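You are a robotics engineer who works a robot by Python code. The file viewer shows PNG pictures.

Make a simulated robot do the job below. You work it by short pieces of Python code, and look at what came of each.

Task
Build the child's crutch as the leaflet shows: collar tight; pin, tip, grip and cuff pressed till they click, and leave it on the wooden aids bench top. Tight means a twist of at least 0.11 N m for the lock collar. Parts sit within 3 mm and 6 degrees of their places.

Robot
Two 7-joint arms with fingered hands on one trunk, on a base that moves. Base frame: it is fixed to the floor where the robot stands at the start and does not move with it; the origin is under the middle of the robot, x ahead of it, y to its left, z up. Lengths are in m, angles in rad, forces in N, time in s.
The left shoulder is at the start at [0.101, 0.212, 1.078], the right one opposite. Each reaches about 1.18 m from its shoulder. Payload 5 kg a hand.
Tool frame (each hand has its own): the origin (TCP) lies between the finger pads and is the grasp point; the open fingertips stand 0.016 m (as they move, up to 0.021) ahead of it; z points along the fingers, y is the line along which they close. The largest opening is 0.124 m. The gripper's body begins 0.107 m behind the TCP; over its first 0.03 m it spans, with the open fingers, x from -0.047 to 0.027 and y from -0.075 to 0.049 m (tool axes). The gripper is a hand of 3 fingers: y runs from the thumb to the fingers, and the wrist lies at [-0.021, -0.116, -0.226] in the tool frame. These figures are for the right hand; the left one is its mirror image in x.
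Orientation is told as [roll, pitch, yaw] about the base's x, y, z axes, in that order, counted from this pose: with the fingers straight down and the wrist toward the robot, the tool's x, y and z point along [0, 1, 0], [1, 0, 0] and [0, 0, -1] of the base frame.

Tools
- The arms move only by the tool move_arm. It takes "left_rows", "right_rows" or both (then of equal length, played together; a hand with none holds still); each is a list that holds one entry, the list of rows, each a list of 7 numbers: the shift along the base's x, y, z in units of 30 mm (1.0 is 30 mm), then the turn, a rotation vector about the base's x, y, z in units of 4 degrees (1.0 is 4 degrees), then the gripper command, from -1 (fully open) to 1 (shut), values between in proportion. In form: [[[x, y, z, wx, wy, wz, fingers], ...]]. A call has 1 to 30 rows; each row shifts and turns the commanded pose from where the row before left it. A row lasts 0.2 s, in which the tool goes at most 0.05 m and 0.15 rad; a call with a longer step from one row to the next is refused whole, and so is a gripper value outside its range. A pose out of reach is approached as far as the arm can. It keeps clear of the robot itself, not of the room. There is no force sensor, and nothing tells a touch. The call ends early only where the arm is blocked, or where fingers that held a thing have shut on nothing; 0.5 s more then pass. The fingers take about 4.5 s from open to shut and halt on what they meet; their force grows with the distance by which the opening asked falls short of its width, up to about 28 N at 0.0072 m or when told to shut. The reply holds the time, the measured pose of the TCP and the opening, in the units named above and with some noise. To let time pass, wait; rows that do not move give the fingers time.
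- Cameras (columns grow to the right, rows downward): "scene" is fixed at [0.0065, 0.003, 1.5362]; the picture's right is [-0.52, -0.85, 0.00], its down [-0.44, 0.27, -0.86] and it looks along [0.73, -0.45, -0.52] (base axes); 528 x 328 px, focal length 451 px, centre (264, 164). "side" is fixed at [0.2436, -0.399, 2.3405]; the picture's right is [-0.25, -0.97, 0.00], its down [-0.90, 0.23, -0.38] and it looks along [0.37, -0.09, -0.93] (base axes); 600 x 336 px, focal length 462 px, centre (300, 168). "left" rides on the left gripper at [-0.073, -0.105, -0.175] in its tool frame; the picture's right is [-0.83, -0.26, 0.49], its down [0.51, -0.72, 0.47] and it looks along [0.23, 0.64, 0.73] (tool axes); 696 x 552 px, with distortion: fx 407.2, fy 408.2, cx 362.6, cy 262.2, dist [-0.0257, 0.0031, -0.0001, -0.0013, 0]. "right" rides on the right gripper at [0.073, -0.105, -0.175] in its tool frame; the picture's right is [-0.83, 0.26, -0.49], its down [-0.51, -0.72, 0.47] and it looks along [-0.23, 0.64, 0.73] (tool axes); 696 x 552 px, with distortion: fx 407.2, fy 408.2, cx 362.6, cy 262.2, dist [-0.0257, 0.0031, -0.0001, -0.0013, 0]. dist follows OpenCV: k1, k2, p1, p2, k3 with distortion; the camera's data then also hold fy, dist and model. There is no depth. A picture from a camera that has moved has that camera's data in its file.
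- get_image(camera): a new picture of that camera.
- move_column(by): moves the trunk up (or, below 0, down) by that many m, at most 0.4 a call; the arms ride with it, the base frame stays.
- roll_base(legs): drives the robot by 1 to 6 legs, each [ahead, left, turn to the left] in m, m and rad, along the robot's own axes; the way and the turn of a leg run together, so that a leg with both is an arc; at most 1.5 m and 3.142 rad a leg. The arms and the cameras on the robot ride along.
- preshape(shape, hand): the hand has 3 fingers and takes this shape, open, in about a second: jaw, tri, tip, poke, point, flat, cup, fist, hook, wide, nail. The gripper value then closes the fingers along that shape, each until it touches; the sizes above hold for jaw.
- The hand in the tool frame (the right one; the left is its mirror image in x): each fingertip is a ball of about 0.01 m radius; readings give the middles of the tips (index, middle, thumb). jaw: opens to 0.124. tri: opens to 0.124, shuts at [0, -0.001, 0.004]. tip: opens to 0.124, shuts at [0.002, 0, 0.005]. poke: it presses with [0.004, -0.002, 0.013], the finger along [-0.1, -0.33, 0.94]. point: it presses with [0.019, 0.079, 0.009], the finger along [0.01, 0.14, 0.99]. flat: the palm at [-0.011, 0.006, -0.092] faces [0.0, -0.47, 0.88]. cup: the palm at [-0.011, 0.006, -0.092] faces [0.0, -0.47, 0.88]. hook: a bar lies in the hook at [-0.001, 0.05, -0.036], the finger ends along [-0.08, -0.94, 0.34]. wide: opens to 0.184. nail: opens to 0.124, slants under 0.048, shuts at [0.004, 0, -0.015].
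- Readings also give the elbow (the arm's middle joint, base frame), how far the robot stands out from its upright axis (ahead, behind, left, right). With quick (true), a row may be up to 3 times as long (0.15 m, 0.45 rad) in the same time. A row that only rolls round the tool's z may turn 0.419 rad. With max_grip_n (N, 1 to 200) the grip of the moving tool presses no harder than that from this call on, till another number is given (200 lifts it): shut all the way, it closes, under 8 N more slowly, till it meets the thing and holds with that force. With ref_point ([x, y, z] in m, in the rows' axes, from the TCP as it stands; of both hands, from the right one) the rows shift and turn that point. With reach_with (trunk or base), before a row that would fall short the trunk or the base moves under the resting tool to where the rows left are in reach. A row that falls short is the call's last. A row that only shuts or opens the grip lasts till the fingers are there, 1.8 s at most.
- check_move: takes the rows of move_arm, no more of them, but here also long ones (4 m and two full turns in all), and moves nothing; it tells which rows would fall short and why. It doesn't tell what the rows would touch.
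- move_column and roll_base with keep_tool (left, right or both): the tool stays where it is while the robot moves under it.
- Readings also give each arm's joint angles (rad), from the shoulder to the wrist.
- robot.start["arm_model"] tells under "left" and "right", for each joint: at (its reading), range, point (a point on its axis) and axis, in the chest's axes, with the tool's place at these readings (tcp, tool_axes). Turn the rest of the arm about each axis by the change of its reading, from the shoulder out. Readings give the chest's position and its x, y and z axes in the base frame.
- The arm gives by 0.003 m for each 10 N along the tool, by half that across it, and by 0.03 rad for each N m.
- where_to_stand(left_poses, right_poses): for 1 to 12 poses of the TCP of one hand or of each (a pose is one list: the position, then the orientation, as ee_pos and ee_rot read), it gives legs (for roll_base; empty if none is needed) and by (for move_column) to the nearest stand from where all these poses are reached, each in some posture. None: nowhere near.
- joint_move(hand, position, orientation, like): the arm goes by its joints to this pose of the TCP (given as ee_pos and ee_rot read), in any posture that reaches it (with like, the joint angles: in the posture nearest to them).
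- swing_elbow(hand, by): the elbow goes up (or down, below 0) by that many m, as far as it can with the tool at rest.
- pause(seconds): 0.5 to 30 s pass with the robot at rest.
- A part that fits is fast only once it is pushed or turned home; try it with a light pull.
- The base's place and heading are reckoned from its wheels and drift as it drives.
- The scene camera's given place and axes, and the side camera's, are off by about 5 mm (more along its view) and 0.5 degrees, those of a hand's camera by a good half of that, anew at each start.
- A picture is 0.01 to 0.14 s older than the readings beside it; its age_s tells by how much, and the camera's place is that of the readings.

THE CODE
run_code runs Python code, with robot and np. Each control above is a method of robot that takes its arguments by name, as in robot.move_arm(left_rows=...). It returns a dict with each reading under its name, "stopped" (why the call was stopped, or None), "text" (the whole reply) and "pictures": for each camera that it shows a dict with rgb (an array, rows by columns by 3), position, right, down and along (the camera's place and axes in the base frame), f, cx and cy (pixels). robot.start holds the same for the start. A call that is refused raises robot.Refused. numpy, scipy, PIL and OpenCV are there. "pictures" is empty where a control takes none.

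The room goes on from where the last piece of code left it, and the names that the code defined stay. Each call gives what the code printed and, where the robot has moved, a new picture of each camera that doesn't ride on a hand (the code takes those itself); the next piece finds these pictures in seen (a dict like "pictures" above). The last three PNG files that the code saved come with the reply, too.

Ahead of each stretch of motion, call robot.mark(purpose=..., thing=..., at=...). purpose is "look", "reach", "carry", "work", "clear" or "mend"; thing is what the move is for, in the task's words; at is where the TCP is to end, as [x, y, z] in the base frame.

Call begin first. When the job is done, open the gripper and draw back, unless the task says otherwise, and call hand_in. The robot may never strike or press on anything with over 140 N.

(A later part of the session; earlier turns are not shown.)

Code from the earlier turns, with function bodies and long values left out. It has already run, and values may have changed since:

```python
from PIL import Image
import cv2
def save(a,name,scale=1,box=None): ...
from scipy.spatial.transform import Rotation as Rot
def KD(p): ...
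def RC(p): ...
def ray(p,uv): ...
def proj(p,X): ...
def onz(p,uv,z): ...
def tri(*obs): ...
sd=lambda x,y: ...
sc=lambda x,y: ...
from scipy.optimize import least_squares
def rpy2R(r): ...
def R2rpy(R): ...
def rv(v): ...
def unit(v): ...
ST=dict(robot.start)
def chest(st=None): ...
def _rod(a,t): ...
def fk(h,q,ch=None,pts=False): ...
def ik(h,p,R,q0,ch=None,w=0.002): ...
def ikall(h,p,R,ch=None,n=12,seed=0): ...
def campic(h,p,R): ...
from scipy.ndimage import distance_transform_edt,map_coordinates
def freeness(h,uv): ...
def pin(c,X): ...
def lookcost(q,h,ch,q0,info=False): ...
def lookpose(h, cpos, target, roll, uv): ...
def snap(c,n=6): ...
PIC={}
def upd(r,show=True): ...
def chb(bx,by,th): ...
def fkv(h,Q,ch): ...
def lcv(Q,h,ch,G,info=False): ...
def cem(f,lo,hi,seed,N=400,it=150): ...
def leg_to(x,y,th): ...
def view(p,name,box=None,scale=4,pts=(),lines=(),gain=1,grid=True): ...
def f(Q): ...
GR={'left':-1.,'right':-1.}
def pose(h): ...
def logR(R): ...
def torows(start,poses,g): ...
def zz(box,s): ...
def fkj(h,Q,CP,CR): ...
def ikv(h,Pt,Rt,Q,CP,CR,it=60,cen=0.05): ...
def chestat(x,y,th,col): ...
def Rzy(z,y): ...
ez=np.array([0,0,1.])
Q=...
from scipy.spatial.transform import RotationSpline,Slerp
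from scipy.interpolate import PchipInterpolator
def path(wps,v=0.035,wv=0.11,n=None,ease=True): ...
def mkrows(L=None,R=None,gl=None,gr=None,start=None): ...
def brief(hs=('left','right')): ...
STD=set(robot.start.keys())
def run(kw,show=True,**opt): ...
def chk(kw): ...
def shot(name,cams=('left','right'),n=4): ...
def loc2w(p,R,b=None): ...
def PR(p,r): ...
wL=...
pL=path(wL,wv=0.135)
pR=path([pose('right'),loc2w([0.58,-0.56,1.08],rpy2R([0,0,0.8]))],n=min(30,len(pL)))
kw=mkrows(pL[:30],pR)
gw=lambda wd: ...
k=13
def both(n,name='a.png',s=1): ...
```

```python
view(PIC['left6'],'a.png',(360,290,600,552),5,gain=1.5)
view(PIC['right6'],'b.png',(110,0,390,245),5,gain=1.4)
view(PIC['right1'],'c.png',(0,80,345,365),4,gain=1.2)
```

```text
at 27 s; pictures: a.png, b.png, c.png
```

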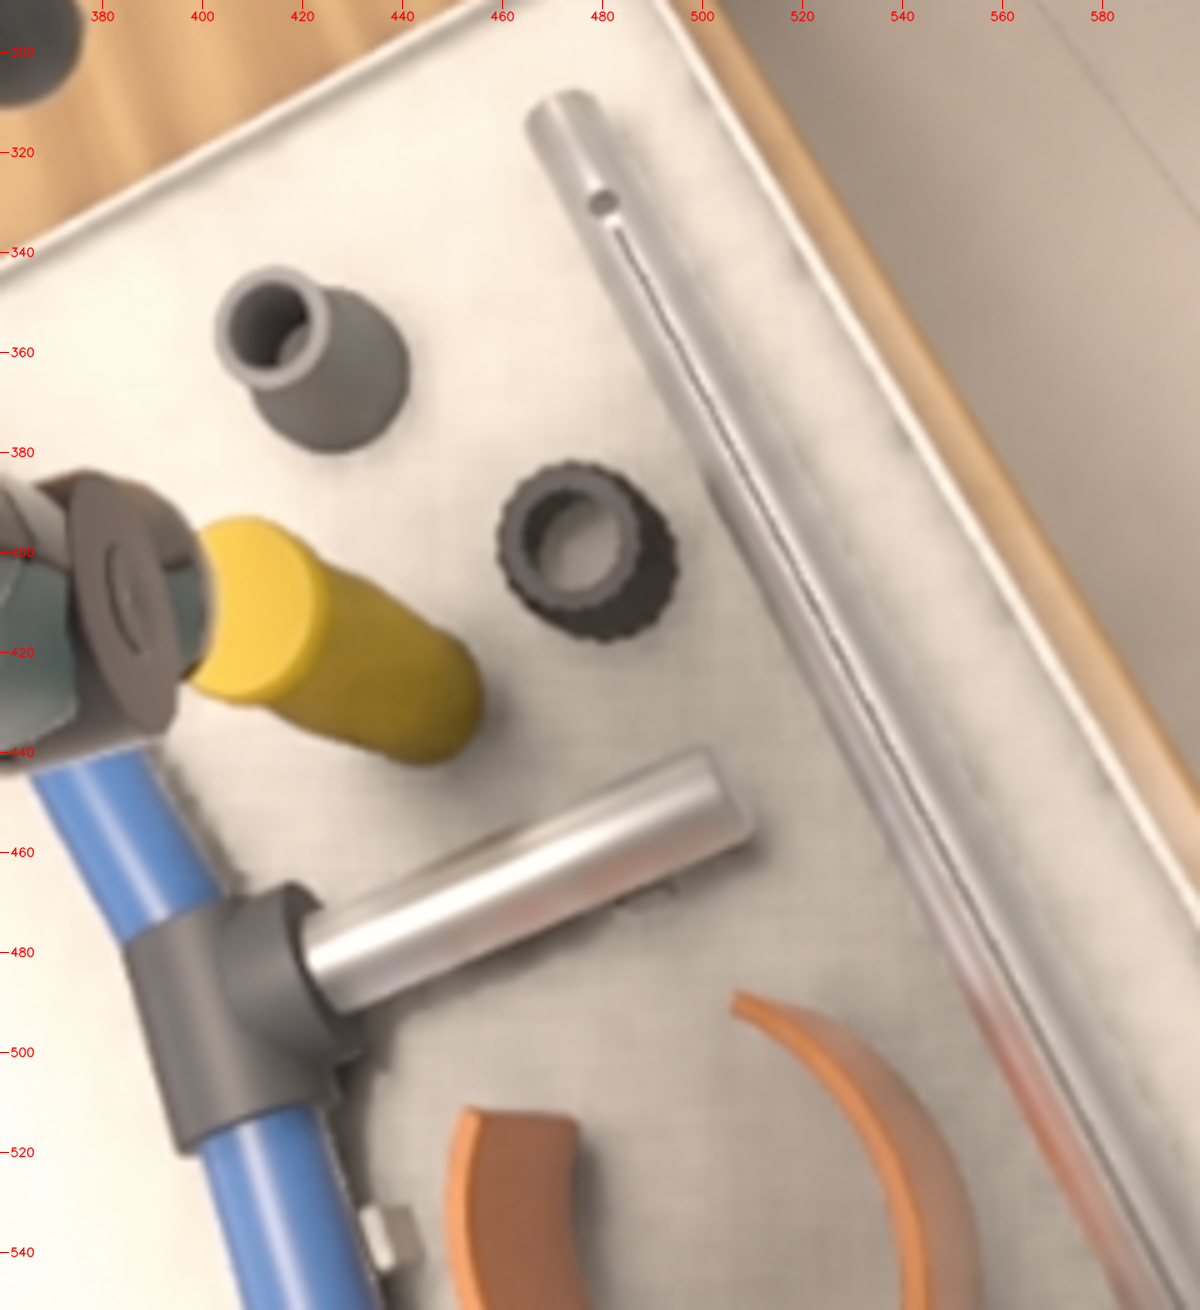

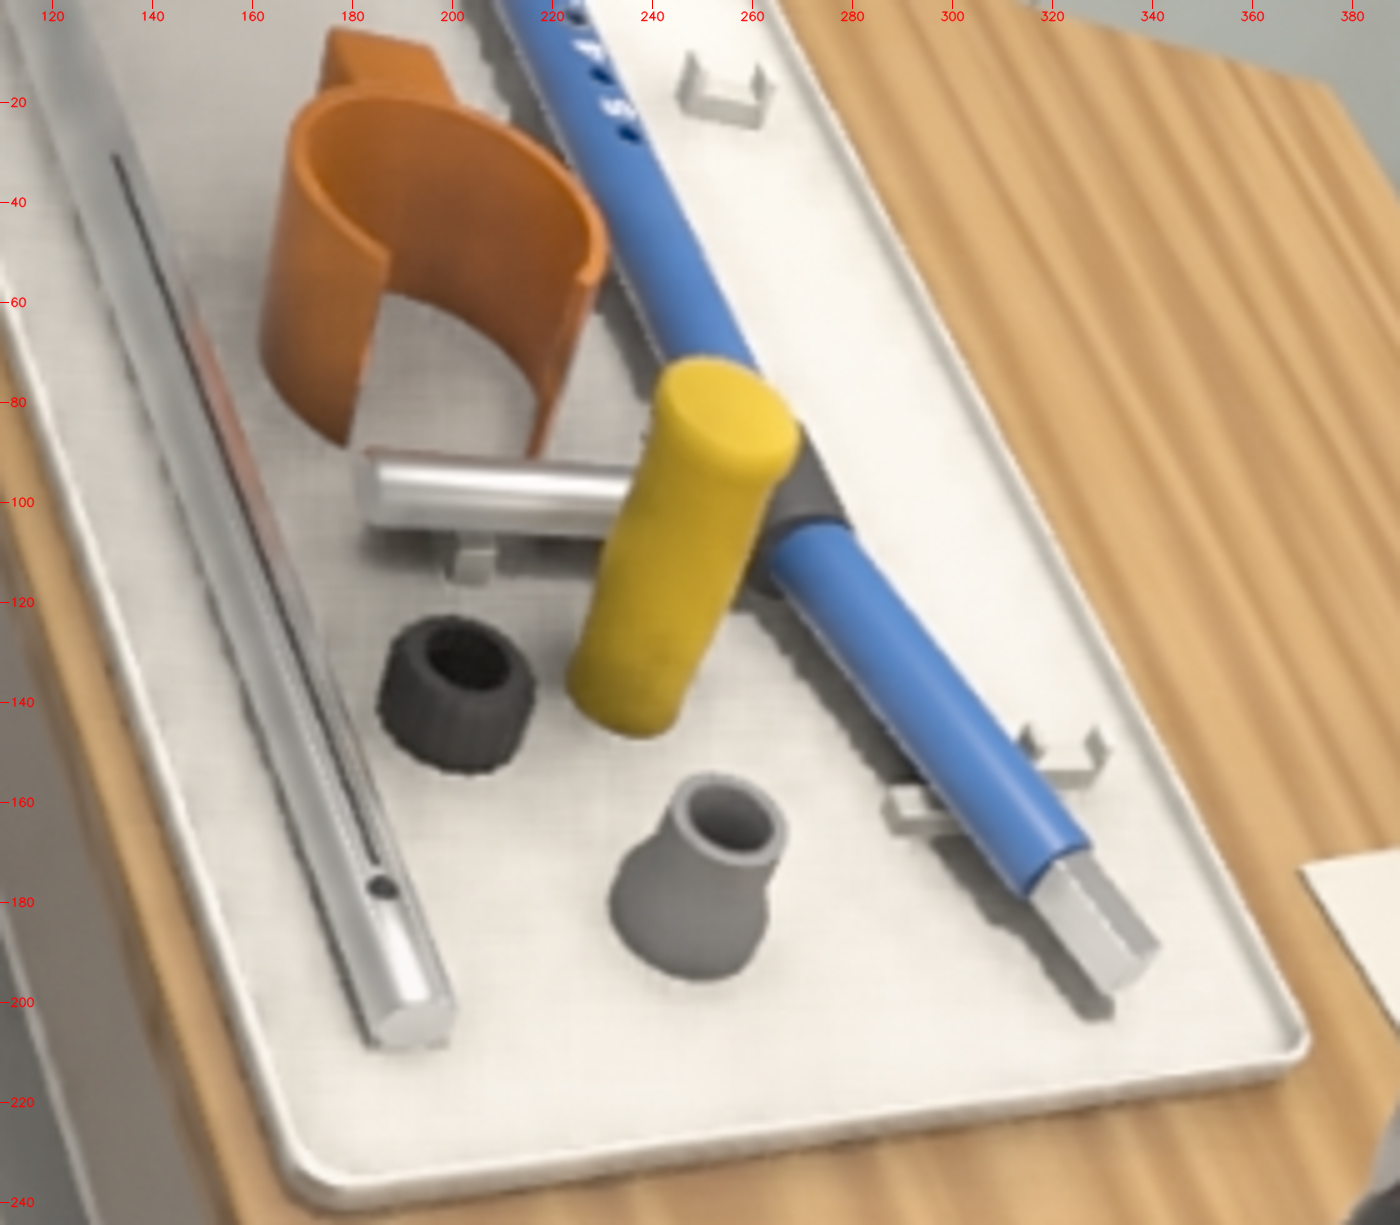

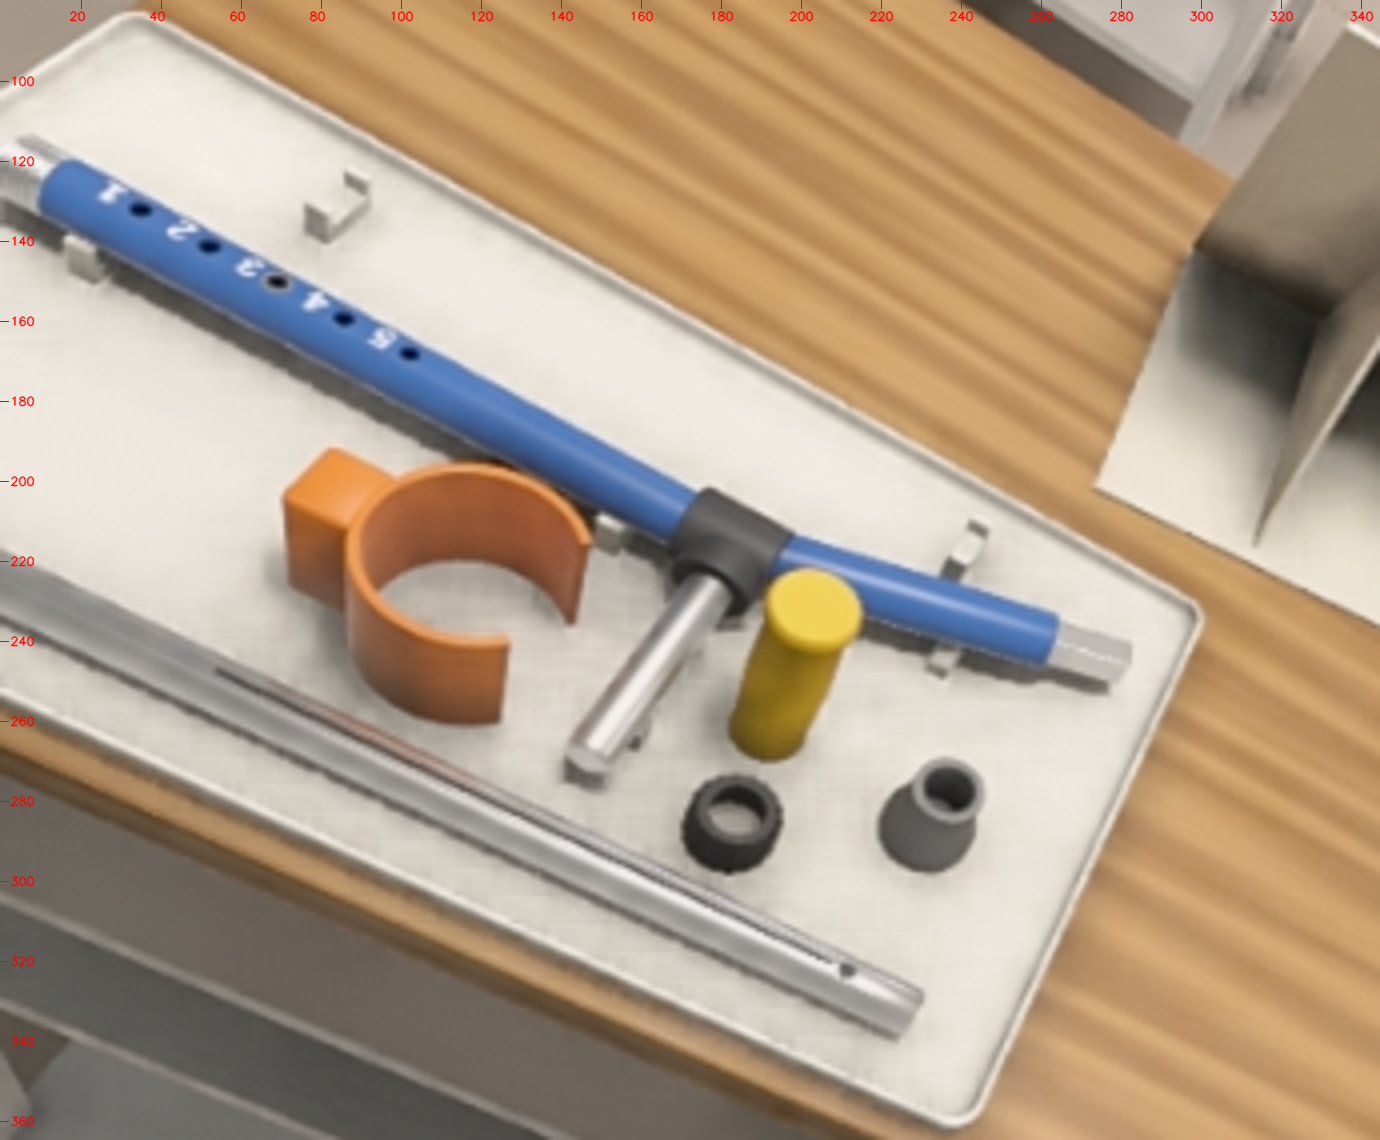

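```python
OBS={}
def addobs(pic,T,**k):
    OBS.setdefault(pic,{}).update({n:np.array(T(*v) if T else v,float) for n,v in k.items()})
addobs('left0',zz((440,225),5),h1=(326,429),h2=(440,361),h3=(556,291),h4=(676,221),h5=(797,149),pin=(395,846))
addobs('right0',zz((140,100),6),lh=(655,961),tip=(841,633),col=(437,646),grip=(606,213),cft=(150,100),sNL=(1045,187))
addobs('right0',zz((0,0),4),h1=(71,30),h2=(162,84),h3=(252,137),h4=(339,190),h5=(425,241),le=(158,596),cnt=(558,566))
addobs('scene3',zz((110,180),6),h1=(206,436),h2=(273,410),h3=(339,383),h4=(404,357),h5=(466,332),pin=(203,594),lh=(1241,326),tip=(1123,178),col=(1049,324),grip=(958,108),cft=(773,261))
addobs('scene3',zz((0,0),3),sNL=(742,550),sNR=(1047,415),sTR=(1046,169),tFL=(172,570),tNR=(1408,546))
addobs('side0',zz((130,40),4),pin=(222,805),tip=(678,657),col=(617,729),grip=(586,654),sNL=(604,456),sNR=(1027,296),sTR=(1063,94),tFL=(62,329),tNR=(1297,632),tFR=(1045,72))
addobs('left6',zz((360,290),5),tip=(270,325),col=(571,541),lh=(603,202),cft=(471,1110),cnt=(734,1002))
addobs('right6',zz((110,0),5),tip=(730,817),col=(468,659),lh=(383,887),grip=(729,404),le=(115,153),h5=(630,134),h4=(602,73),cft=(585,273),cnt=(385,255),sNL=(1302,867),tFL=(1329,85))
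addobs('right1',zz((0,80),4),h1=(141,208),h2=(209,245),h3=(277,281),h4=(343,317),h5=(409,353),le=(216,669),lh=(847,970),tip=(948,789),col=(737,807),grip=(814,606),cft=(586,542),cnt=(509,640),sNL=(1094,487))
STAND={'left0':'s0','right0':'s0','left1':'s0','right1':'s0','left2':'s2','right2':'s2','leaf':'s4','left4':'s4','left5':'s4','right5':'s4'}
PAR={'left':np.zeros(6),'right':np.zeros(6),'scene':np.zeros(6),'side':np.zeros(6),'s0':np.zeros(3),'s2':np.zeros(3),'s4':np.zeros(3)}
SIG={'left':[.003]*3+[.005]*3,'right':[.003]*3+[.005]*3,'scene':[.005,.005,.01]+[.009]*3,'side':[.005,.005,.012]+[.009]*3,'s0':[.01,.01,.015],'s2':[.01,.01,.015],'s4':[.01,.01,.015]}
def rodr(v):
    return cv2.Rodrigues(np.array(v,float))[0]
def camof(name,par=None):
    par=par or PAR;p=PIC[name]
    if 'Rn' not in p:
        U,_,Vt=np.linalg.svd(RC(p));p['Rn']=U@Vt
    R=p['Rn'];t=p['position'];e=par[p['cam']]
    t=t+R.T@e[:3];R=rodr(e[3:])@R
    n=par.get('n_'+name)
    if n is not None:
        Rn=rodr(n[3:]);tc=t+R[2]*0.21;t=tc+Rn@(t-tc)+n[:3];R=R@Rn.T
    s='s0' if p['cam'] in('scene','side') else STAND.get(name)
    if s:
        o=par[s];Rz=rodr([0,0,o[2]]);c0=np.array([.05,-.25,0]);t=Rz@(t-c0)+c0+[o[0],o[1],0];R=R@Rz.T
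    return dict(rgb=p['rgb'],position=t,right=R[0],down=R[1],along=R[2],R=R,f=p['f'],fy=p.get('fy',p['f']),cx=p['cx'],cy=p['cy'],dist=p.get('dist',np.zeros(5)))
def pj(c,X):
    Y=(np.atleast_2d(X)-c['position'])@c['R'].T;x=Y[:,0]/Y[:,2];y=Y[:,1]/Y[:,2];k1,k2,p1,p2,_=c['dist'];r2=x*x+y*y;f=1+k1*r2+k2*r2*r2
    return np.c_[(x*f+2*p1*x*y+p2*(r2+2*x*x))*c['f']+c['cx'],(y*f+p1*(r2+2*y*y)+2*p2*x*y)*c['fy']+c['cy']]
def solve(par,keys,resf,loss='soft_l1',nfev=40):
    sizes=[np.size(par[k]) for k in keys];x0=np.concatenate([np.ravel(par[k]) for k in keys]).astype(float)
    def un(x):
        d=dict(par);i=0
        for k,s in zip(keys,sizes): d[k]=x[i:i+s] if np.ndim(par[k]) else x[i];i+=s
        return d
    s=least_squares(lambda dx:resf(un(x0+dx*1e-3)),np.zeros_like(x0),loss=loss,f_scale=1.5,max_nfev=nfev,diff_step=None)
    par.update(un(x0+s.x*1e-3));C=np.linalg.pinv(s.jac.T@s.jac);sd=un(np.sqrt(np.abs(np.diag(C))))
    return s,{k:sd[k] for k in keys}
def BA(show=True):
    names=sorted({n for o in OBS.values() for n in o});names=[n for n in names if sum(n in o for o in OBS.values())>1]
    for n in names:
        if 'X'+n not in PAR: PAR['X'+n]=tri(*[(camof(p),o[n]) for p,o in OBS.items() if n in o])[0]
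    for p in OBS:
        if PIC[p]['cam'] in GR: PAR.setdefault('n_'+p,np.zeros(6));SIG['n_'+p]=[.0009]*3+[.0015]*3
    def res(par):
        out=[par[k]/SIG[k] for k in SIG]
        for p,o in OBS.items():
            ns=[n for n in o if n in names];sg=np.array([0.7 if n[:2] in('cf','cn','sN','sT','tF','tN','le') else 0.25 for n in ns])
            out.append(((pj(camof(p,par),np.array([par['X'+n] for n in ns]))-np.array([o[n] for n in ns]))/sg[:,None]).ravel())
        out.append([(par['Xh1'][2]-par['Xh5'][2])/.0002,(par['XtFL'][2]-par['XtNR'][2])/.0005,(par['XsNL'][2]-par['XsNR'][2])/.0005])
        return np.concatenate(out)
    s,sd=solve(PAR,list(SIG)+['X'+n for n in names],res)
    print('rms',np.sqrt(np.mean(s.fun**2)),'max',np.abs(s.fun).max())
    if show:
        for k in sd:
            if k[:2]!='n_': print(k,(PAR[k]*1000).round(1),'+-',sd[k].round(1))
BA()
```

```text
rms 0.4501336190910356 max 2.2484857168610852
left [-0.9 -0.3 -4.8 -0.9 -0.7 -3.1] +- [2.  2.2 2.5 4.3 3.6 3.7]
right [-0.3 -1.2  6.7  7.2  1.   4.1] +- [1.9 2.2 2.9 3.3 2.7 3. ]
scene [ 0.3  2.9 -2.1  1.3 -1.7  1.7] +- [3.3 3.9 3.9 3.8 3.4 2.7]
side [ 2.  -0.9  0.2  0.8  0.3 -4.7] +- [4.5 4.6 6.4 3.1 3.1 3.7]
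s0 [2.  1.6 1.7] +- [1.7 2.3 2.5]
s2 [0. 0. 0.] +- [10. 10. 15.]
s4 [-0. -0.  0.] +- [10. 10. 15.]
Xcft [ 696.4 -353.   914.3] +- [1.7 1.5 3.7]
Xcnt [ 648.1 -355.4  913. ] +- [1.4 1.4 3.6]
Xcol [ 652.  -445.2  874.8] +- [1.4 1.3 3.7]
Xgrip [ 698.4 -434.4  949.5] +- [1.5 1.4 3.4]
Xh1 [ 741.3 -152.2  888.3] +- [2.1 1.9 3.8]
Xh2 [ 742.3 -177.1  888.6] +- [2.  1.9 3.8]
Xh3 [ 743.7 -202.   888.6] +- [2.  1.8 3.8]
Xh4 [ 744.7 -227.   888.7] +- [1.9 1.7 3.8]
Xh5 [ 746.1 -251.9  888.3] +- [1.9 1.7 3.8]
Xle [ 606.6 -280.6  872.5] +- [1.6 1.8 3.9]
Xlh [ 617.2 -510.3  871.7] +- [1.3 1.3 3.6]
Xpin [ 664.6 -126.   893.1] +- [1.9 2.  3.7]
XsNL [ 902.9 -491.3  852.3] +- [2.9 1.9 4.4]
XsNR [ 962.1 -904.1  852.3] +- [4.3 3.9 4.5]
XsTR [1000.7 -900.9 1113.4] +- [5.3 4.4 5.2]
XtFL [1150.   -43.9  847.7] +- [4.7 3.4 4.9]
XtNR [  598.1 -1025.9   847.7] +- [3.5 4.7 4.9]
Xtip [ 692.8 -507.6  893.3] +- [1.5 1.4 3.6]
at 27 s; pictures: none, as the robot has not moved
```

```python
def circle(c,a,r,n=40,t0=0,t1=2*np.pi,ref=None):
    a=unit(a);ref=np.array([.31,.52,.8]) if ref is None else np.array(ref,float);e1=unit(ref-a*(ref@a));e2=np.cross(a,e1);t=np.linspace(t0,t1,n)[:,None]
    return np.array(c)+r*(np.cos(t)*e1+np.sin(t)*e2)
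def tipsw(h,tool=None,tips=None):
    p,R=tool or pose(h);return p+np.array(ST[h+'_fingertips'] if tips is None else tips)@R.T
def tipcirc(c,T,r=0.01): return [circle(t,t-c['position'],r) for t in T]
def around(name,X,half,scale,**k):
    c=camof(name);uv=pj(c,X)[0] if len(X)==3 else X;hx,hy=(half,half) if np.isscalar(half) else half;x,y=int(uv[0]),int(uv[1])
    return view(c,None,(x-hx,y-hy,x+hx,y+hy),scale,**k)
def tile(ims,name='a.png',cols=2):
    H=max(i.shape[0] for i in ims);W_=max(i.shape[1] for i in ims);rows_=(len(ims)+cols-1)//cols
    out=np.zeros((H*rows_,W_*cols,3),np.uint8)
    for k,i in enumerate(ims): out[(k//cols)*H:(k//cols)*H+i.shape[0],(k%cols)*W_:(k%cols)*W_+i.shape[1]]=i
    Image.fromarray(out).save(name)
print(ST['left_fingertips'],ST['right_fingertips'])
TA=np.vstack([tipsw('left'),tipsw('right')])
def ov(n,X,half,s): return around(n,X,half,s,lines=tipcirc(camof(n),TA),gain=1.5)
tile([ov('left6',pose('left')[0],90,4),ov('right6',pose('right')[0],90,4),ov('left6',pose('right')[0],60,6),ov('scene6',pose('left')[0],36,10)])
```

```text
[[-0.0078, 0.0326, 0.0047], [0.0149, 0.0337, 0.0054], [-0.0002, -0.0338, 0.0027]] [[0.0079, 0.0311, 0.0049], [-0.0151, 0.0308, 0.0045], [-0.0001, -0.0322, 0.0044]]
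at 27 s; pictures: a.png
```

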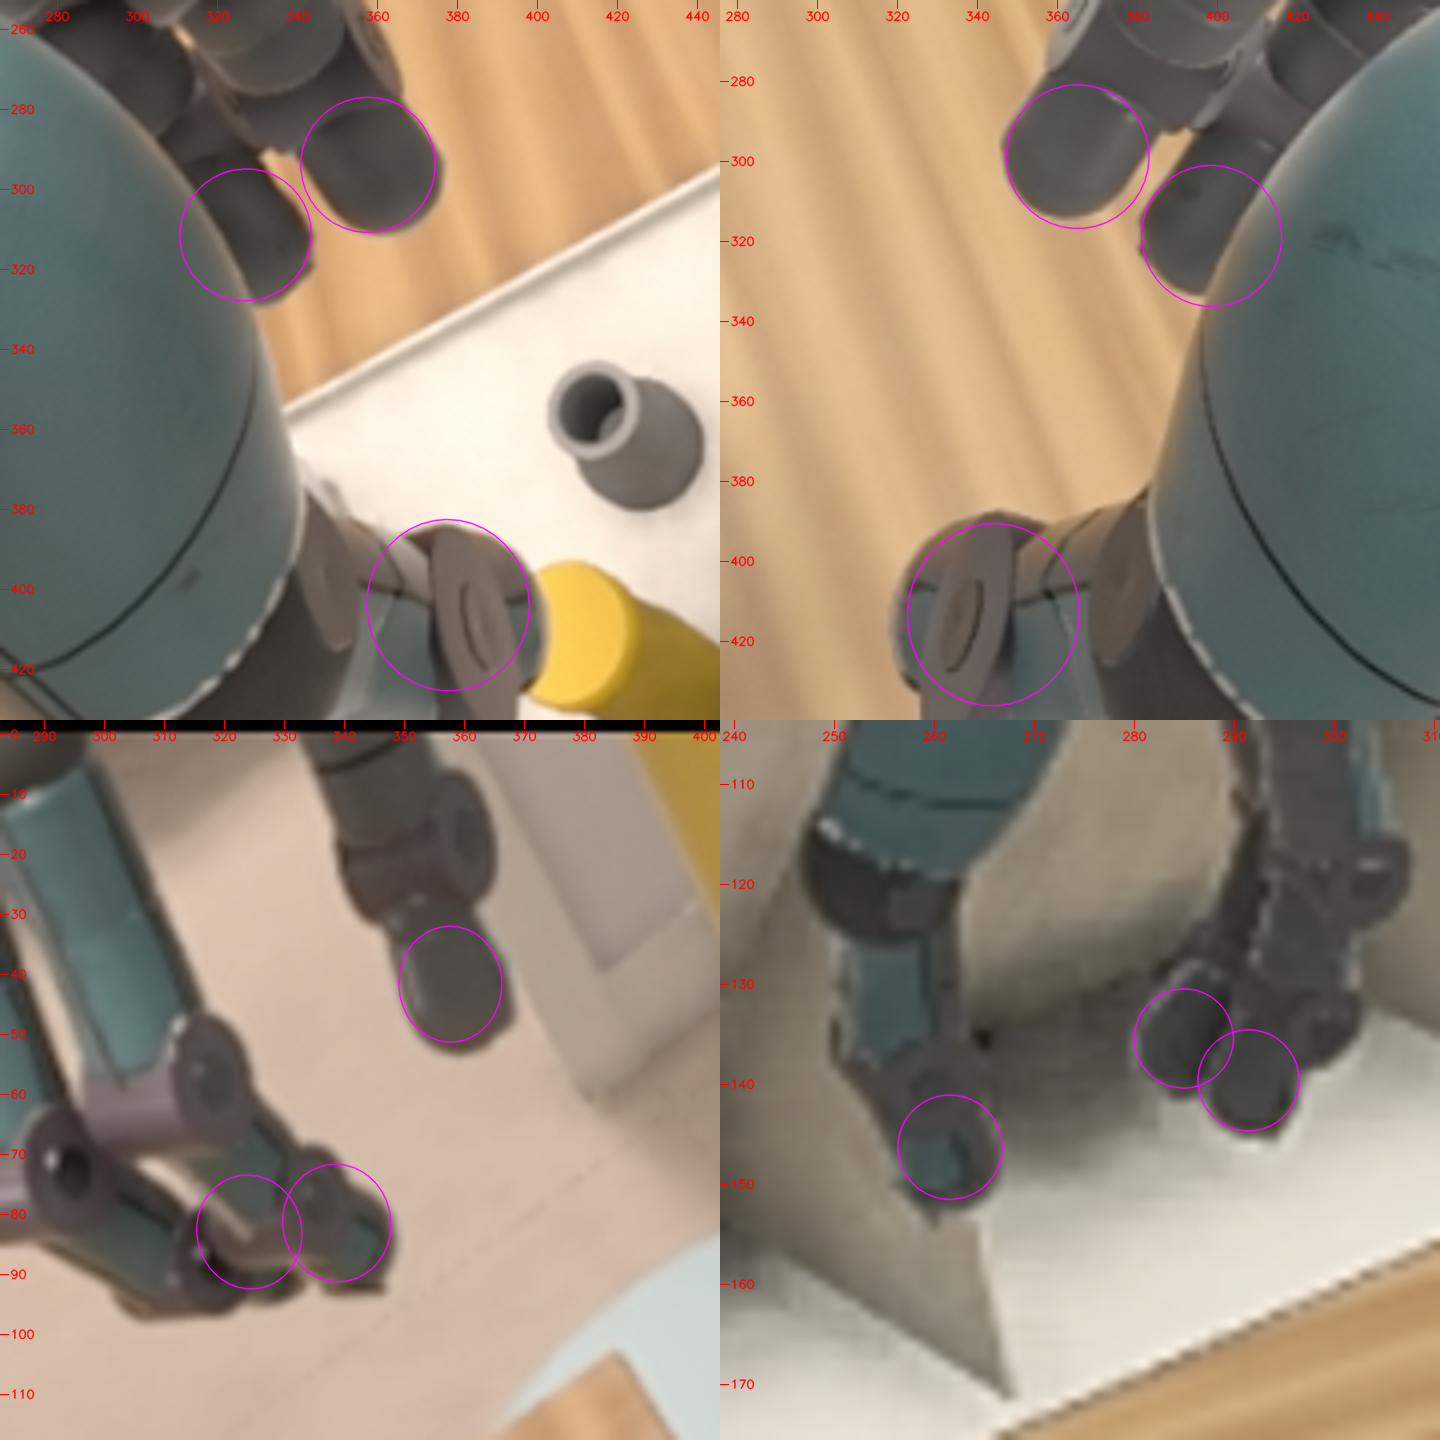

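```python
HOBS=[('left6','left6',0,(359,294.3),1.2),('left6','left6',1,(327.7,312),1.5),('right6','right6',0,(364.3,297),1.2),('right6','right6',1,(398,316.8),1.5),
 ('left6','right6',2,(358.6,42.5),1.),('left6','right6',0,(339.2,82.3),1.),('scene6','left6',0,(291.1,139.9),.6),('scene6','left6',1,(284.7,135.9),.6),('scene6','left6',2,(261.1,147),.6)]
def toolof(name,par=None):
    par=par or PAR;p,R=PIC[name]['tool'];n=par.get('n_'+name,np.zeros(6));return p+n[:3],rodr(n[3:])@R
EXTRA=[]
def bares(par):
    out=[par[k]/SIG[k] for k in SIG]
    for p,o in OBS.items():
        ns=[n for n in o if 'X'+n in par];sg=np.array([0.7 if n[:2] in('cf','cn','sN','sT','tF','tN','le') else 0.25 for n in ns])
        out.append(((pj(camof(p,par),np.array([par['X'+n] for n in ns]))-np.array([o[n] for n in ns]))/sg[:,None]).ravel())
    for pic,hp,i,uv,sg in HOBS:
        out.append((pj(camof(pic,par),tipsw(None,toolof(hp,par),PIC[hp]['tips'])[i])[0]-uv)/sg)
    out.append([(par['Xh1'][2]-par['Xh5'][2])/.0002,(par['XtFL'][2]-par['XtNR'][2])/.0005,(par['XsNL'][2]-par['XsNR'][2])/.0005])
    return np.concatenate(out)
def BA(show=True):
    names=sorted({n for o in OBS.values() for n in o});names=[n for n in names if sum(n in o for o in OBS.values())>1]
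    for n in names:
        if 'X'+n not in PAR: PAR['X'+n]=tri(*[(camof(p),o[n]) for p,o in OBS.items() if n in o])[0]
    for p in OBS:
        if PIC[p]['cam'] in GR: PAR.setdefault('n_'+p,np.zeros(6));SIG['n_'+p]=[.0009]*3+[.0015]*3
    s,sd=solve(PAR,list(SIG)+['X'+n for n in names],bares)
    print('rms',np.sqrt(np.mean(s.fun**2)).round(2),'max',np.abs(s.fun).max().round(1))
    for k in sd:
        if (show is True and k[:2]!='n_') or (show is not True and k in show): print(k,(PAR[k]*1000).round(1),'+-',sd[k].round(1))
BA(['left','right','scene','side','Xcol','Xtip','Xgrip','Xlh','Xh3'])
def onplane(c,uv,p0,n):
    o,d=ray(c,uv);return o+d*((np.array(p0)-o)@n)/(d@n)
p,R=toolof('right6');c=camof('left6')
for nm,uv,x in (('idx PIP',(317,57),.019),('idx DIP',(334.5,77),.018),('mid PIP',(293,71),-.004),('mid DIP',(317,86),-.005),('thumb IP',(360,17),.011)):
    print(nm,R.T@(onplane(c,uv,p+R[:,0]*x,R[:,0])-p))
```

```text
rms 0.44 max 2.0
left [-1.6 -0.6 -5.2 -1.8 -1.2 -3. ] +- [1.1 1.1 1.3 3.  3.2 2.4]
right [-0.2 -0.4  6.   6.6  0.3  2.9] +- [0.8 0.9 1.8 3.  2.4 2.2]
scene [ 0.5  2.  -3.5  1.5 -1.9  0.8] +- [3.  3.2 2.7 3.4 3.  2.1]
side [ 2.5 -0.9 -1.6  0.6  0.3 -5.7] +- [4.6 4.5 4.7 3.1 3.1 3. ]
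Xcol [ 652.2 -445.8  875.1] +- [1.  1.  1.3]
Xgrip [ 698.6 -435.1  949.9] +- [1.1 1.  1.3]
Xh3 [ 744.3 -202.4  889. ] +- [1.6 1.2 1.8]
Xlh [ 617.3 -510.9  872. ] +- [1.  0.9 1.3]
Xtip [ 692.9 -508.2  893.5] +- [1.  0.9 1.2]
idx PIP [ 0.019   0.0458 -0.0398]
idx DIP [ 0.018   0.0409 -0.0102]
mid PIP [-0.004   0.0631 -0.0413]
mid DIP [-0.005   0.049  -0.0084]
thumb IP [ 0.011  -0.0434 -0.0176]
at 27 s; pictures: none, as the robot has not moved
```

```python
from scipy.ndimage import gaussian_filter
def Cc(c,a,r,arc='all',n=None,w=1.3): return ('c',c,a,r,arc,n or (24 if arc=='all' else 12),w)
def Sl(p0,r0,p1,r1,side=0,n=10): return ('s',p0,r0,p1,r1,side,n)
def Ln(p0,p1,n=8): return ('l',p0,p1,n)
def curves(prims,c):
    out=[];o=c['position']
    for pr in prims:
        if pr[0]=='c':
            _,ce,a,r,arc,n,w_=pr;ref=o-ce
            if isinstance(arc,str): t0,t1={'all':(0,2*np.pi*(1-1/n)),'near':(-w_,w_),'far':(np.pi-w_,np.pi+w_)}[arc]
            else: t0,t1=arc[:2];ref=arc[2] if len(arc)>2 else ref
            out.append(circle(ce,a,r,n,t0,t1,ref))
        elif pr[0]=='s':
            _,p0,r0,p1,r1,side,n=pr;a=p1-p0;L=np.linalg.norm(a);a=a/L;d=o-p0;da=d@a;e1=d-a*da;dd=np.linalg.norm(e1);e1/=dd;e2=np.cross(a,e1)
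            cs=np.clip((r0+(r1-r0)/L*da)/dd,-1,1);sn=np.sqrt(1-cs*cs);t=np.linspace(0,1,n)[:,None]
            for sg in ((1,-1) if side==0 else (side,)): out.append(p0+t*L*a+(r0+t*(r1-r0))*(cs*e1+sg*sn*e2))
        else:
            t=np.linspace(0,1,pr[3])[:,None];out.append(pr[1]+t*(pr[2]-pr[1]))
    return out
def findedges(name,cs,c,rng,thr=4.,mask=None):
    p=PIC[name]
    if 'sm' not in p: p['sm']=gaussian_filter(255*(np.clip(p['rgb'],0,255)/255)**0.9,(0.4,0.4,0))
    im=p['sm'];U=[];N=[]
    for X in cs:
        uv=pj(c,X);t=np.gradient(uv,axis=0);t/=np.linalg.norm(t,axis=1,keepdims=True)+1e-9;U.append(uv);N.append(np.c_[-t[:,1],t[:,0]])
    U=np.vstack(U);N=np.vstack(N);T=np.c_[N[:,1],-N[:,0]];s=np.arange(-rng-1.5,rng+1.51,0.25);prof=0
    for k in (-.7,0,.7):
        xy=U[:,None]+s[None,:,None]*N[:,None]+k*T[:,None]
        prof=prof+np.stack([map_coordinates(im[...,ch],[xy[...,1],xy[...,0]],order=1) for ch in range(3)],-1)/3
    g=np.linalg.norm(gaussian_filter(prof,(0,1.6,0),order=(0,1,0)),axis=-1)*4/1.732
    pk=np.zeros_like(g,bool);pk[:,1:-1]=(g[:,1:-1]>=g[:,2:])&(g[:,1:-1]>g[:,:-2]);pk&=np.abs(s)<=rng
    sc=np.where(pk&(g>thr),np.sqrt(g)*np.exp(-.5*(s/(rng*.8))**2),0);i=np.clip(sc.argmax(1),1,len(s)-2);j=np.arange(len(U))
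    a,b,cc=g[j,i-1],g[j,i],g[j,i+1];off=s[i]+0.25*0.5*(a-cc)/np.minimum(a-2*b+cc,-1e-6)
    ok=(sc.max(1)>0)&(U[:,0]>3)&(U[:,1]>3)&(U[:,0]<im.shape[1]-4)&(U[:,1]<im.shape[0]-4)
    for poly in p.get('occ',[]):
        ok&=np.array([cv2.pointPolygonTest(np.array(poly,np.float32),(float(x),float(y)),False)<0 for x,y in U])
    return U+np.where(ok,off,0)[:,None]*N,N,ok
def fit(M,keys,model,pics,rngs=(3,2,1.2),prior=None,sig=0.35,thr=4.,show=True,cams=None):
    cams=cams or {n:camof(n) for n in pics};M0={k:np.array(M[k],float) for k in keys}
    for rng in rngs:
        E={n:findedges(n,curves(model(M,n),cams[n]),cams[n],rng*(1 if PIC[n]['cam'] in GR else .75),thr) for n in pics}
        def res(m):
            out=[np.ravel(m[k]-M0[k])/0.05 for k in keys]
            for n in pics:
                U,N,ok=E[n];out.append(np.sum((pj(cams[n],np.vstack(curves(model(m,n),cams[n])))-U)*N,1)*ok/sig)
            if prior: out.append(np.ravel(prior(m)))
            return np.concatenate(out)
        s,sd=solve(M,keys,res,loss='cauchy' if rng<2.5 else 'soft_l1',nfev=25)
    if show:
        st=[]
        for n in pics:
            U,N,ok=E[n];d=np.sum((pj(cams[n],np.vstack(curves(model(M,n),cams[n])))-U)*N,1)[ok];st.append('%s %d/%d %.2f'%(n,ok.sum(),len(ok),np.median(np.abs(d)) if ok.any() else -1))
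        print(' | '.join(st));print('  '+'  '.join('%s %s+-%s'%(k,np.round(M[k]*1000,1),np.round(sd[k],1)) for k in keys))
    return sd
def showm(M,model,n,X,half,s,**k): return around(n,X,half,s,lines=curves(model(M,n),camof(n)),**k)
ZF=0.853
COL=dict(c=PAR['Xcol'].copy(),ri=.010,ro=.0165,h=.022,ch=.005)
def mcol(m,n):
    c=m['c'];return [Cc(c,ez,m['ri']),Cc(c-ez*m['h'],ez,m['ro'],'near'),Sl(c-ez*.02,m['ro'],c-ez*.007,m['ro'],n=4)]
fit(COL,['c','ri','ro','h'],mcol,['left6','right6','right0','right1','scene3'],thr=2)
TIP=dict(c=PAR['Xtip'].copy(),ri=.0095,ro=.013,rb=.018,h=.04)
def mtip(m,n):
    c=m['c'];return [Cc(c,ez,m['ri']),Cc(c,ez,m['ro']),Cc(c-ez*m['h'],ez,m['rb'],'near')]
fit(TIP,list(TIP),mtip,['left6','right6','right0','right1','scene3'])
UP=dict(e=np.array([.740,-.111,.878]),yaw=.048,r=.011,sj=.275,rs=.009,ls=.11,zs=0.,bend=.3,sb=.275)
def mup(m,n):
    u=np.array([np.sin(m['yaw']),-np.cos(m['yaw']),0]);w=np.array([-u[1],u[0],0]);e=m['e'];J=e+u*m['sj'];sd=unit(-w+ez*m['zs']);ub=u*np.cos(m['bend'])+w*np.sin(m['bend']);B=e+u*m['sb']
    o=[Sl(e+u*.02,m['r'],e+u*.25,m['r'],n=30),Sl(J+sd*(.055 if n=='right6' else .03),m['rs'],J+sd*.1,m['rs']),Cc(J+sd*m['ls'],sd,m['rs']-.001,'near'),Sl(B+ub*.03,m['r'],B+ub*.125,m['r'],n=16)]
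    if n in('left0',): o.append(Cc(e,u,m['r'],'near'))
    if n in('scene3',): o.append(Cc(e,u,m['r'],'far'))
    return o
fit(UP,list(UP),mup,['left6','right6','right0','right1','left0','scene3'])
allm=lambda m,n:mcol(COL,n)+mtip(TIP,n)+mup(UP,n)
tile([showm(0,allm,'left6',(450,440),110,3,gain=1.5),showm(0,allm,'right6',(240,110),110,3,gain=1.5),showm(0,allm,'right0',(230,160),110,3,gain=1.5),showm(0,allm,'left0',(550,300),110,3)])
```

```text
left6 43/44 0.15 | right6 38/44 0.15 | right0 44/44 0.10 | right1 44/44 0.15 | scene3 42/44 0.17
  c [ 652.  -446.3  875.3]+-[0.1 0.1 0.1]  ri 10.0+-0.1  ro 16.9+-0.1  h 21.7+-0.2
left6 60/60 0.08 | right6 60/60 0.09 | right0 60/60 0.11 | right1 60/60 0.13 | scene3 51/60 0.27
  c [ 693.1 -508.4  893.2]+-[0.1 0.  0.1]  ri 10.0+-0.1  ro 13.9+-0.1  rb 18.6+-0.2  h 39.3+-0.4
left6 47/124 0.20 | right6 92/124 0.20 | right0 100/124 0.15 | right1 103/124 0.12 | left0 67/136 0.15 | scene3 127/136 0.22
  e [ 740.1 -107.6  876.8]+-[0.1 0.2 0.1]  yaw 46.9+-0.6  r 11.6+-0.0  sj 279.3+-0.2  rs 8.2+-0.1  ls 110.1+-0.2  zs -31.1+-2.5  bend 265.9+-2.4  sb 282.3+-0.8
at 27 s; pictures: a.png
```

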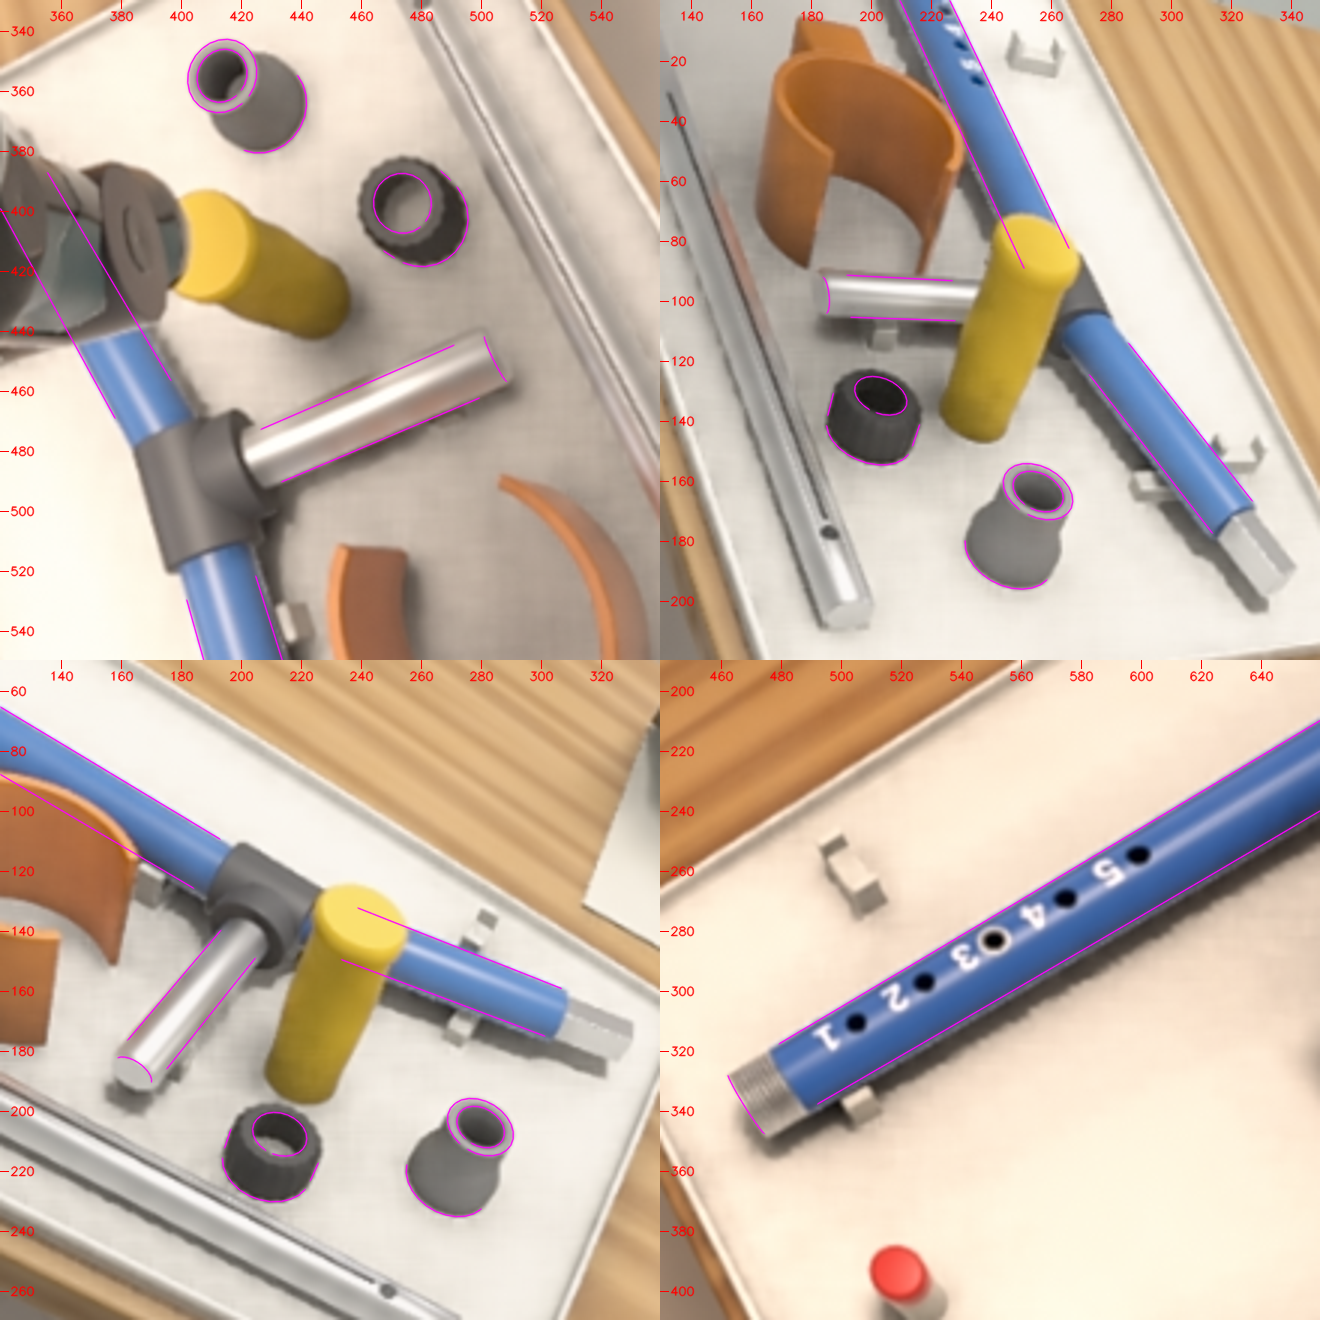

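```python
Rc=rpy2R([0,0,-1.36]);pc=np.r_[COL['c'][:2],0.8712]-Rc@np.array([0.0035,0.0005,0])
robot.mark(purpose='reach',thing='lock collar',at=pc.tolist())
run(mkrows(path([pose('left'),(pc+[0,0,.1],Rc),(pc+[0,0,.036],Rc)]),gl=gw(0.039)))
print(ST['left_fingertips'],pc)
shot('7',('left','right','scene'))
TA=tipsw('left')
def ov(n,X,half,s,model=allm,g=1.5): return around(n,X,half,s,lines=tipcirc(camof(n),TA)+curves(model(0,n),camof(n)),gain=g)
tile([ov('left7',COL['c'],115,3),ov('right7',COL['c']+[0,0,.02],58,6)])
```

```text
t 28.6 stopped: None
left [0.647, -0.4461, 0.9086] [0.004, -0.002, -1.357] w 0.0381 q [1.977, 0.271, -1.861, 1.71, 1.419, -0.641, 0.154] elb [0.5595, 0.0872, 1.2617]
left joints allow a turn about the tool's z of : [2.967, -2.793]
[[-0.008, 0.0285, 0.0053], [0.015, 0.0291, 0.0053], [-0.0001, -0.0306, 0.0027]] [ 0.6484 -0.4466  0.8712]
at 29 s; pictures: scene, side, a.png
```

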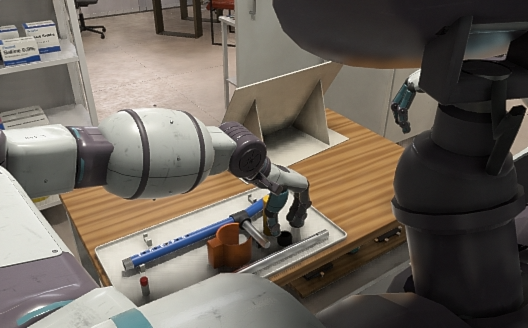

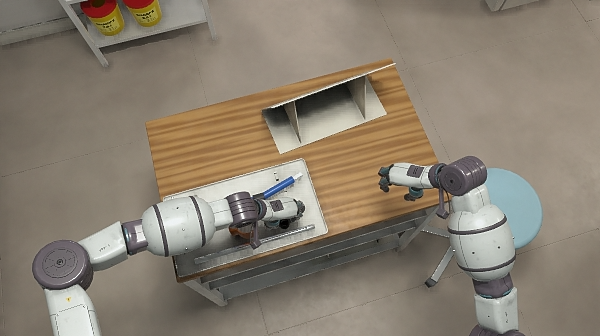

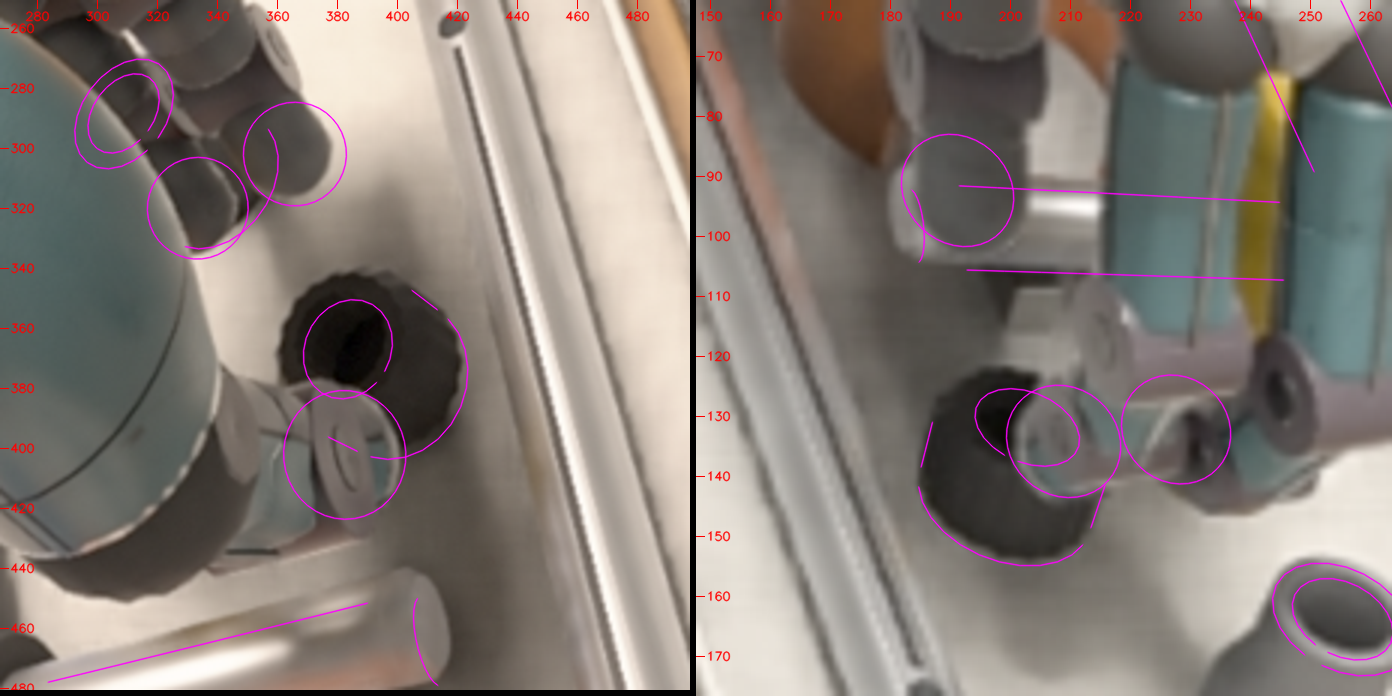

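```python
def orth(M): U,_,Vt=np.linalg.svd(M);return U@Vt
MR=orth(np.array([[-0.8309,0.2609,-0.4916],[-0.5061,-0.7218,0.4721],[-0.2317,0.641,0.7318]]))
ML=orth(np.array([[-0.8309,-0.2609,0.4916],[0.5061,-0.7218,0.4721],[0.2317,0.641,0.7318]]))
CAM={'left':(np.array([-.073,-.105,-.175]),ML),'right':(np.array([.073,-.105,-.175]),MR)}
def fuse(name,extra=()):
    p=PIC[name];c,M=CAM[p['cam']]
    if 'ests' not in p:
        R=orth(RC(p)).T@M;p['ests']=[(p['position']-R@c,R)]+([p['tool']] if 'tool' in p else [])
    p['ests']=p['ests']+list(extra)
    t=np.mean([e[0] for e in p['ests']],0);R=orth(np.mean([e[1] for e in p['ests']],0))
    p['tool']=(t,R);p['position']=t+R@c;p['Rn']=M@R.T
for h in GR: PIC[h+'0']['tool']=(np.array(robot.start[h+'_ee_pos']),rpy2R(robot.start[h+'_ee_rot']))
PIC['left1']['tool']=PR([0.6637,-0.0799,1.2874],[-0.001,0.006,-0.001]);PIC['right1']['tool']=PR([0.4561,-0.586,1.2974],[0,.002,.001])
for n in PIC:
    if PIC[n]['cam'] in GR:
        fuse(n);e=PIC[n]['ests']
        if len(e)>1: print(n,((e[0][0]-e[1][0])*1000).round(1),(logR(e[0][1]@e[1][1].T)*1000).round(1))
e6,e7=PIC['right6']['ests'],PIC['right7']['ests'];fuse('right6',e7);fuse('right7',e6)
def shot(name,cams=('left','right'),n=4):
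    for c in cams:
        p=snap(c,n);PIC[c+name]=p;p['tools']={h:pose(h) for h in GR}
        if c in GR: p['tool']=pose(c);p['tips']=ST[c+'_fingertips'];fuse(c+name)
print(pj(camof('left7'),np.array([PAR['Xlh'],PAR['Xcol']])))
view(camof('left7'),'a.png',(290,240,470,420),6,gain=2.2)
```

```text
left0 [ 0.2 -2.3 -0. ] [-0.1 -0.8  0.7]
right0 [-0.3  0.1  1.8] [-0.2  0.8  0.7]
left1 [ 1.  -1.1 -0.2] [ 2.3 -0.1  2.4]
right1 [-0.7  0.1  2.2] [ 0.   0.3 -1.1]
leaf [0.1 1.4 1.1] [-0.7 -0.5  2. ]
left4 [-1.9 -2.8  0.2] [-3.1  1.  -1.1]
left5 [-1.4  0.8  2.4] [ 1.1 -0.2  0.2]
right5 [0.9 0.6 2. ] [ 0.  -2.1  1.4]
left6 [-2.1  2.2  0.6] [ 0.2 -2.6 -2.9]
right6 [0.1 0.6 1.2] [-0.1 -1.1  1.9]
left7 [ 0.6 -0.6  0.2] [ 1.1  1.3 -1.3]
right7 [-1.   1.5  1.4] [-1.2 -0.9  0.8]
[[420.276  261.0519]
 [382.6013 367.2144]]
at 29 s; pictures: a.png
```

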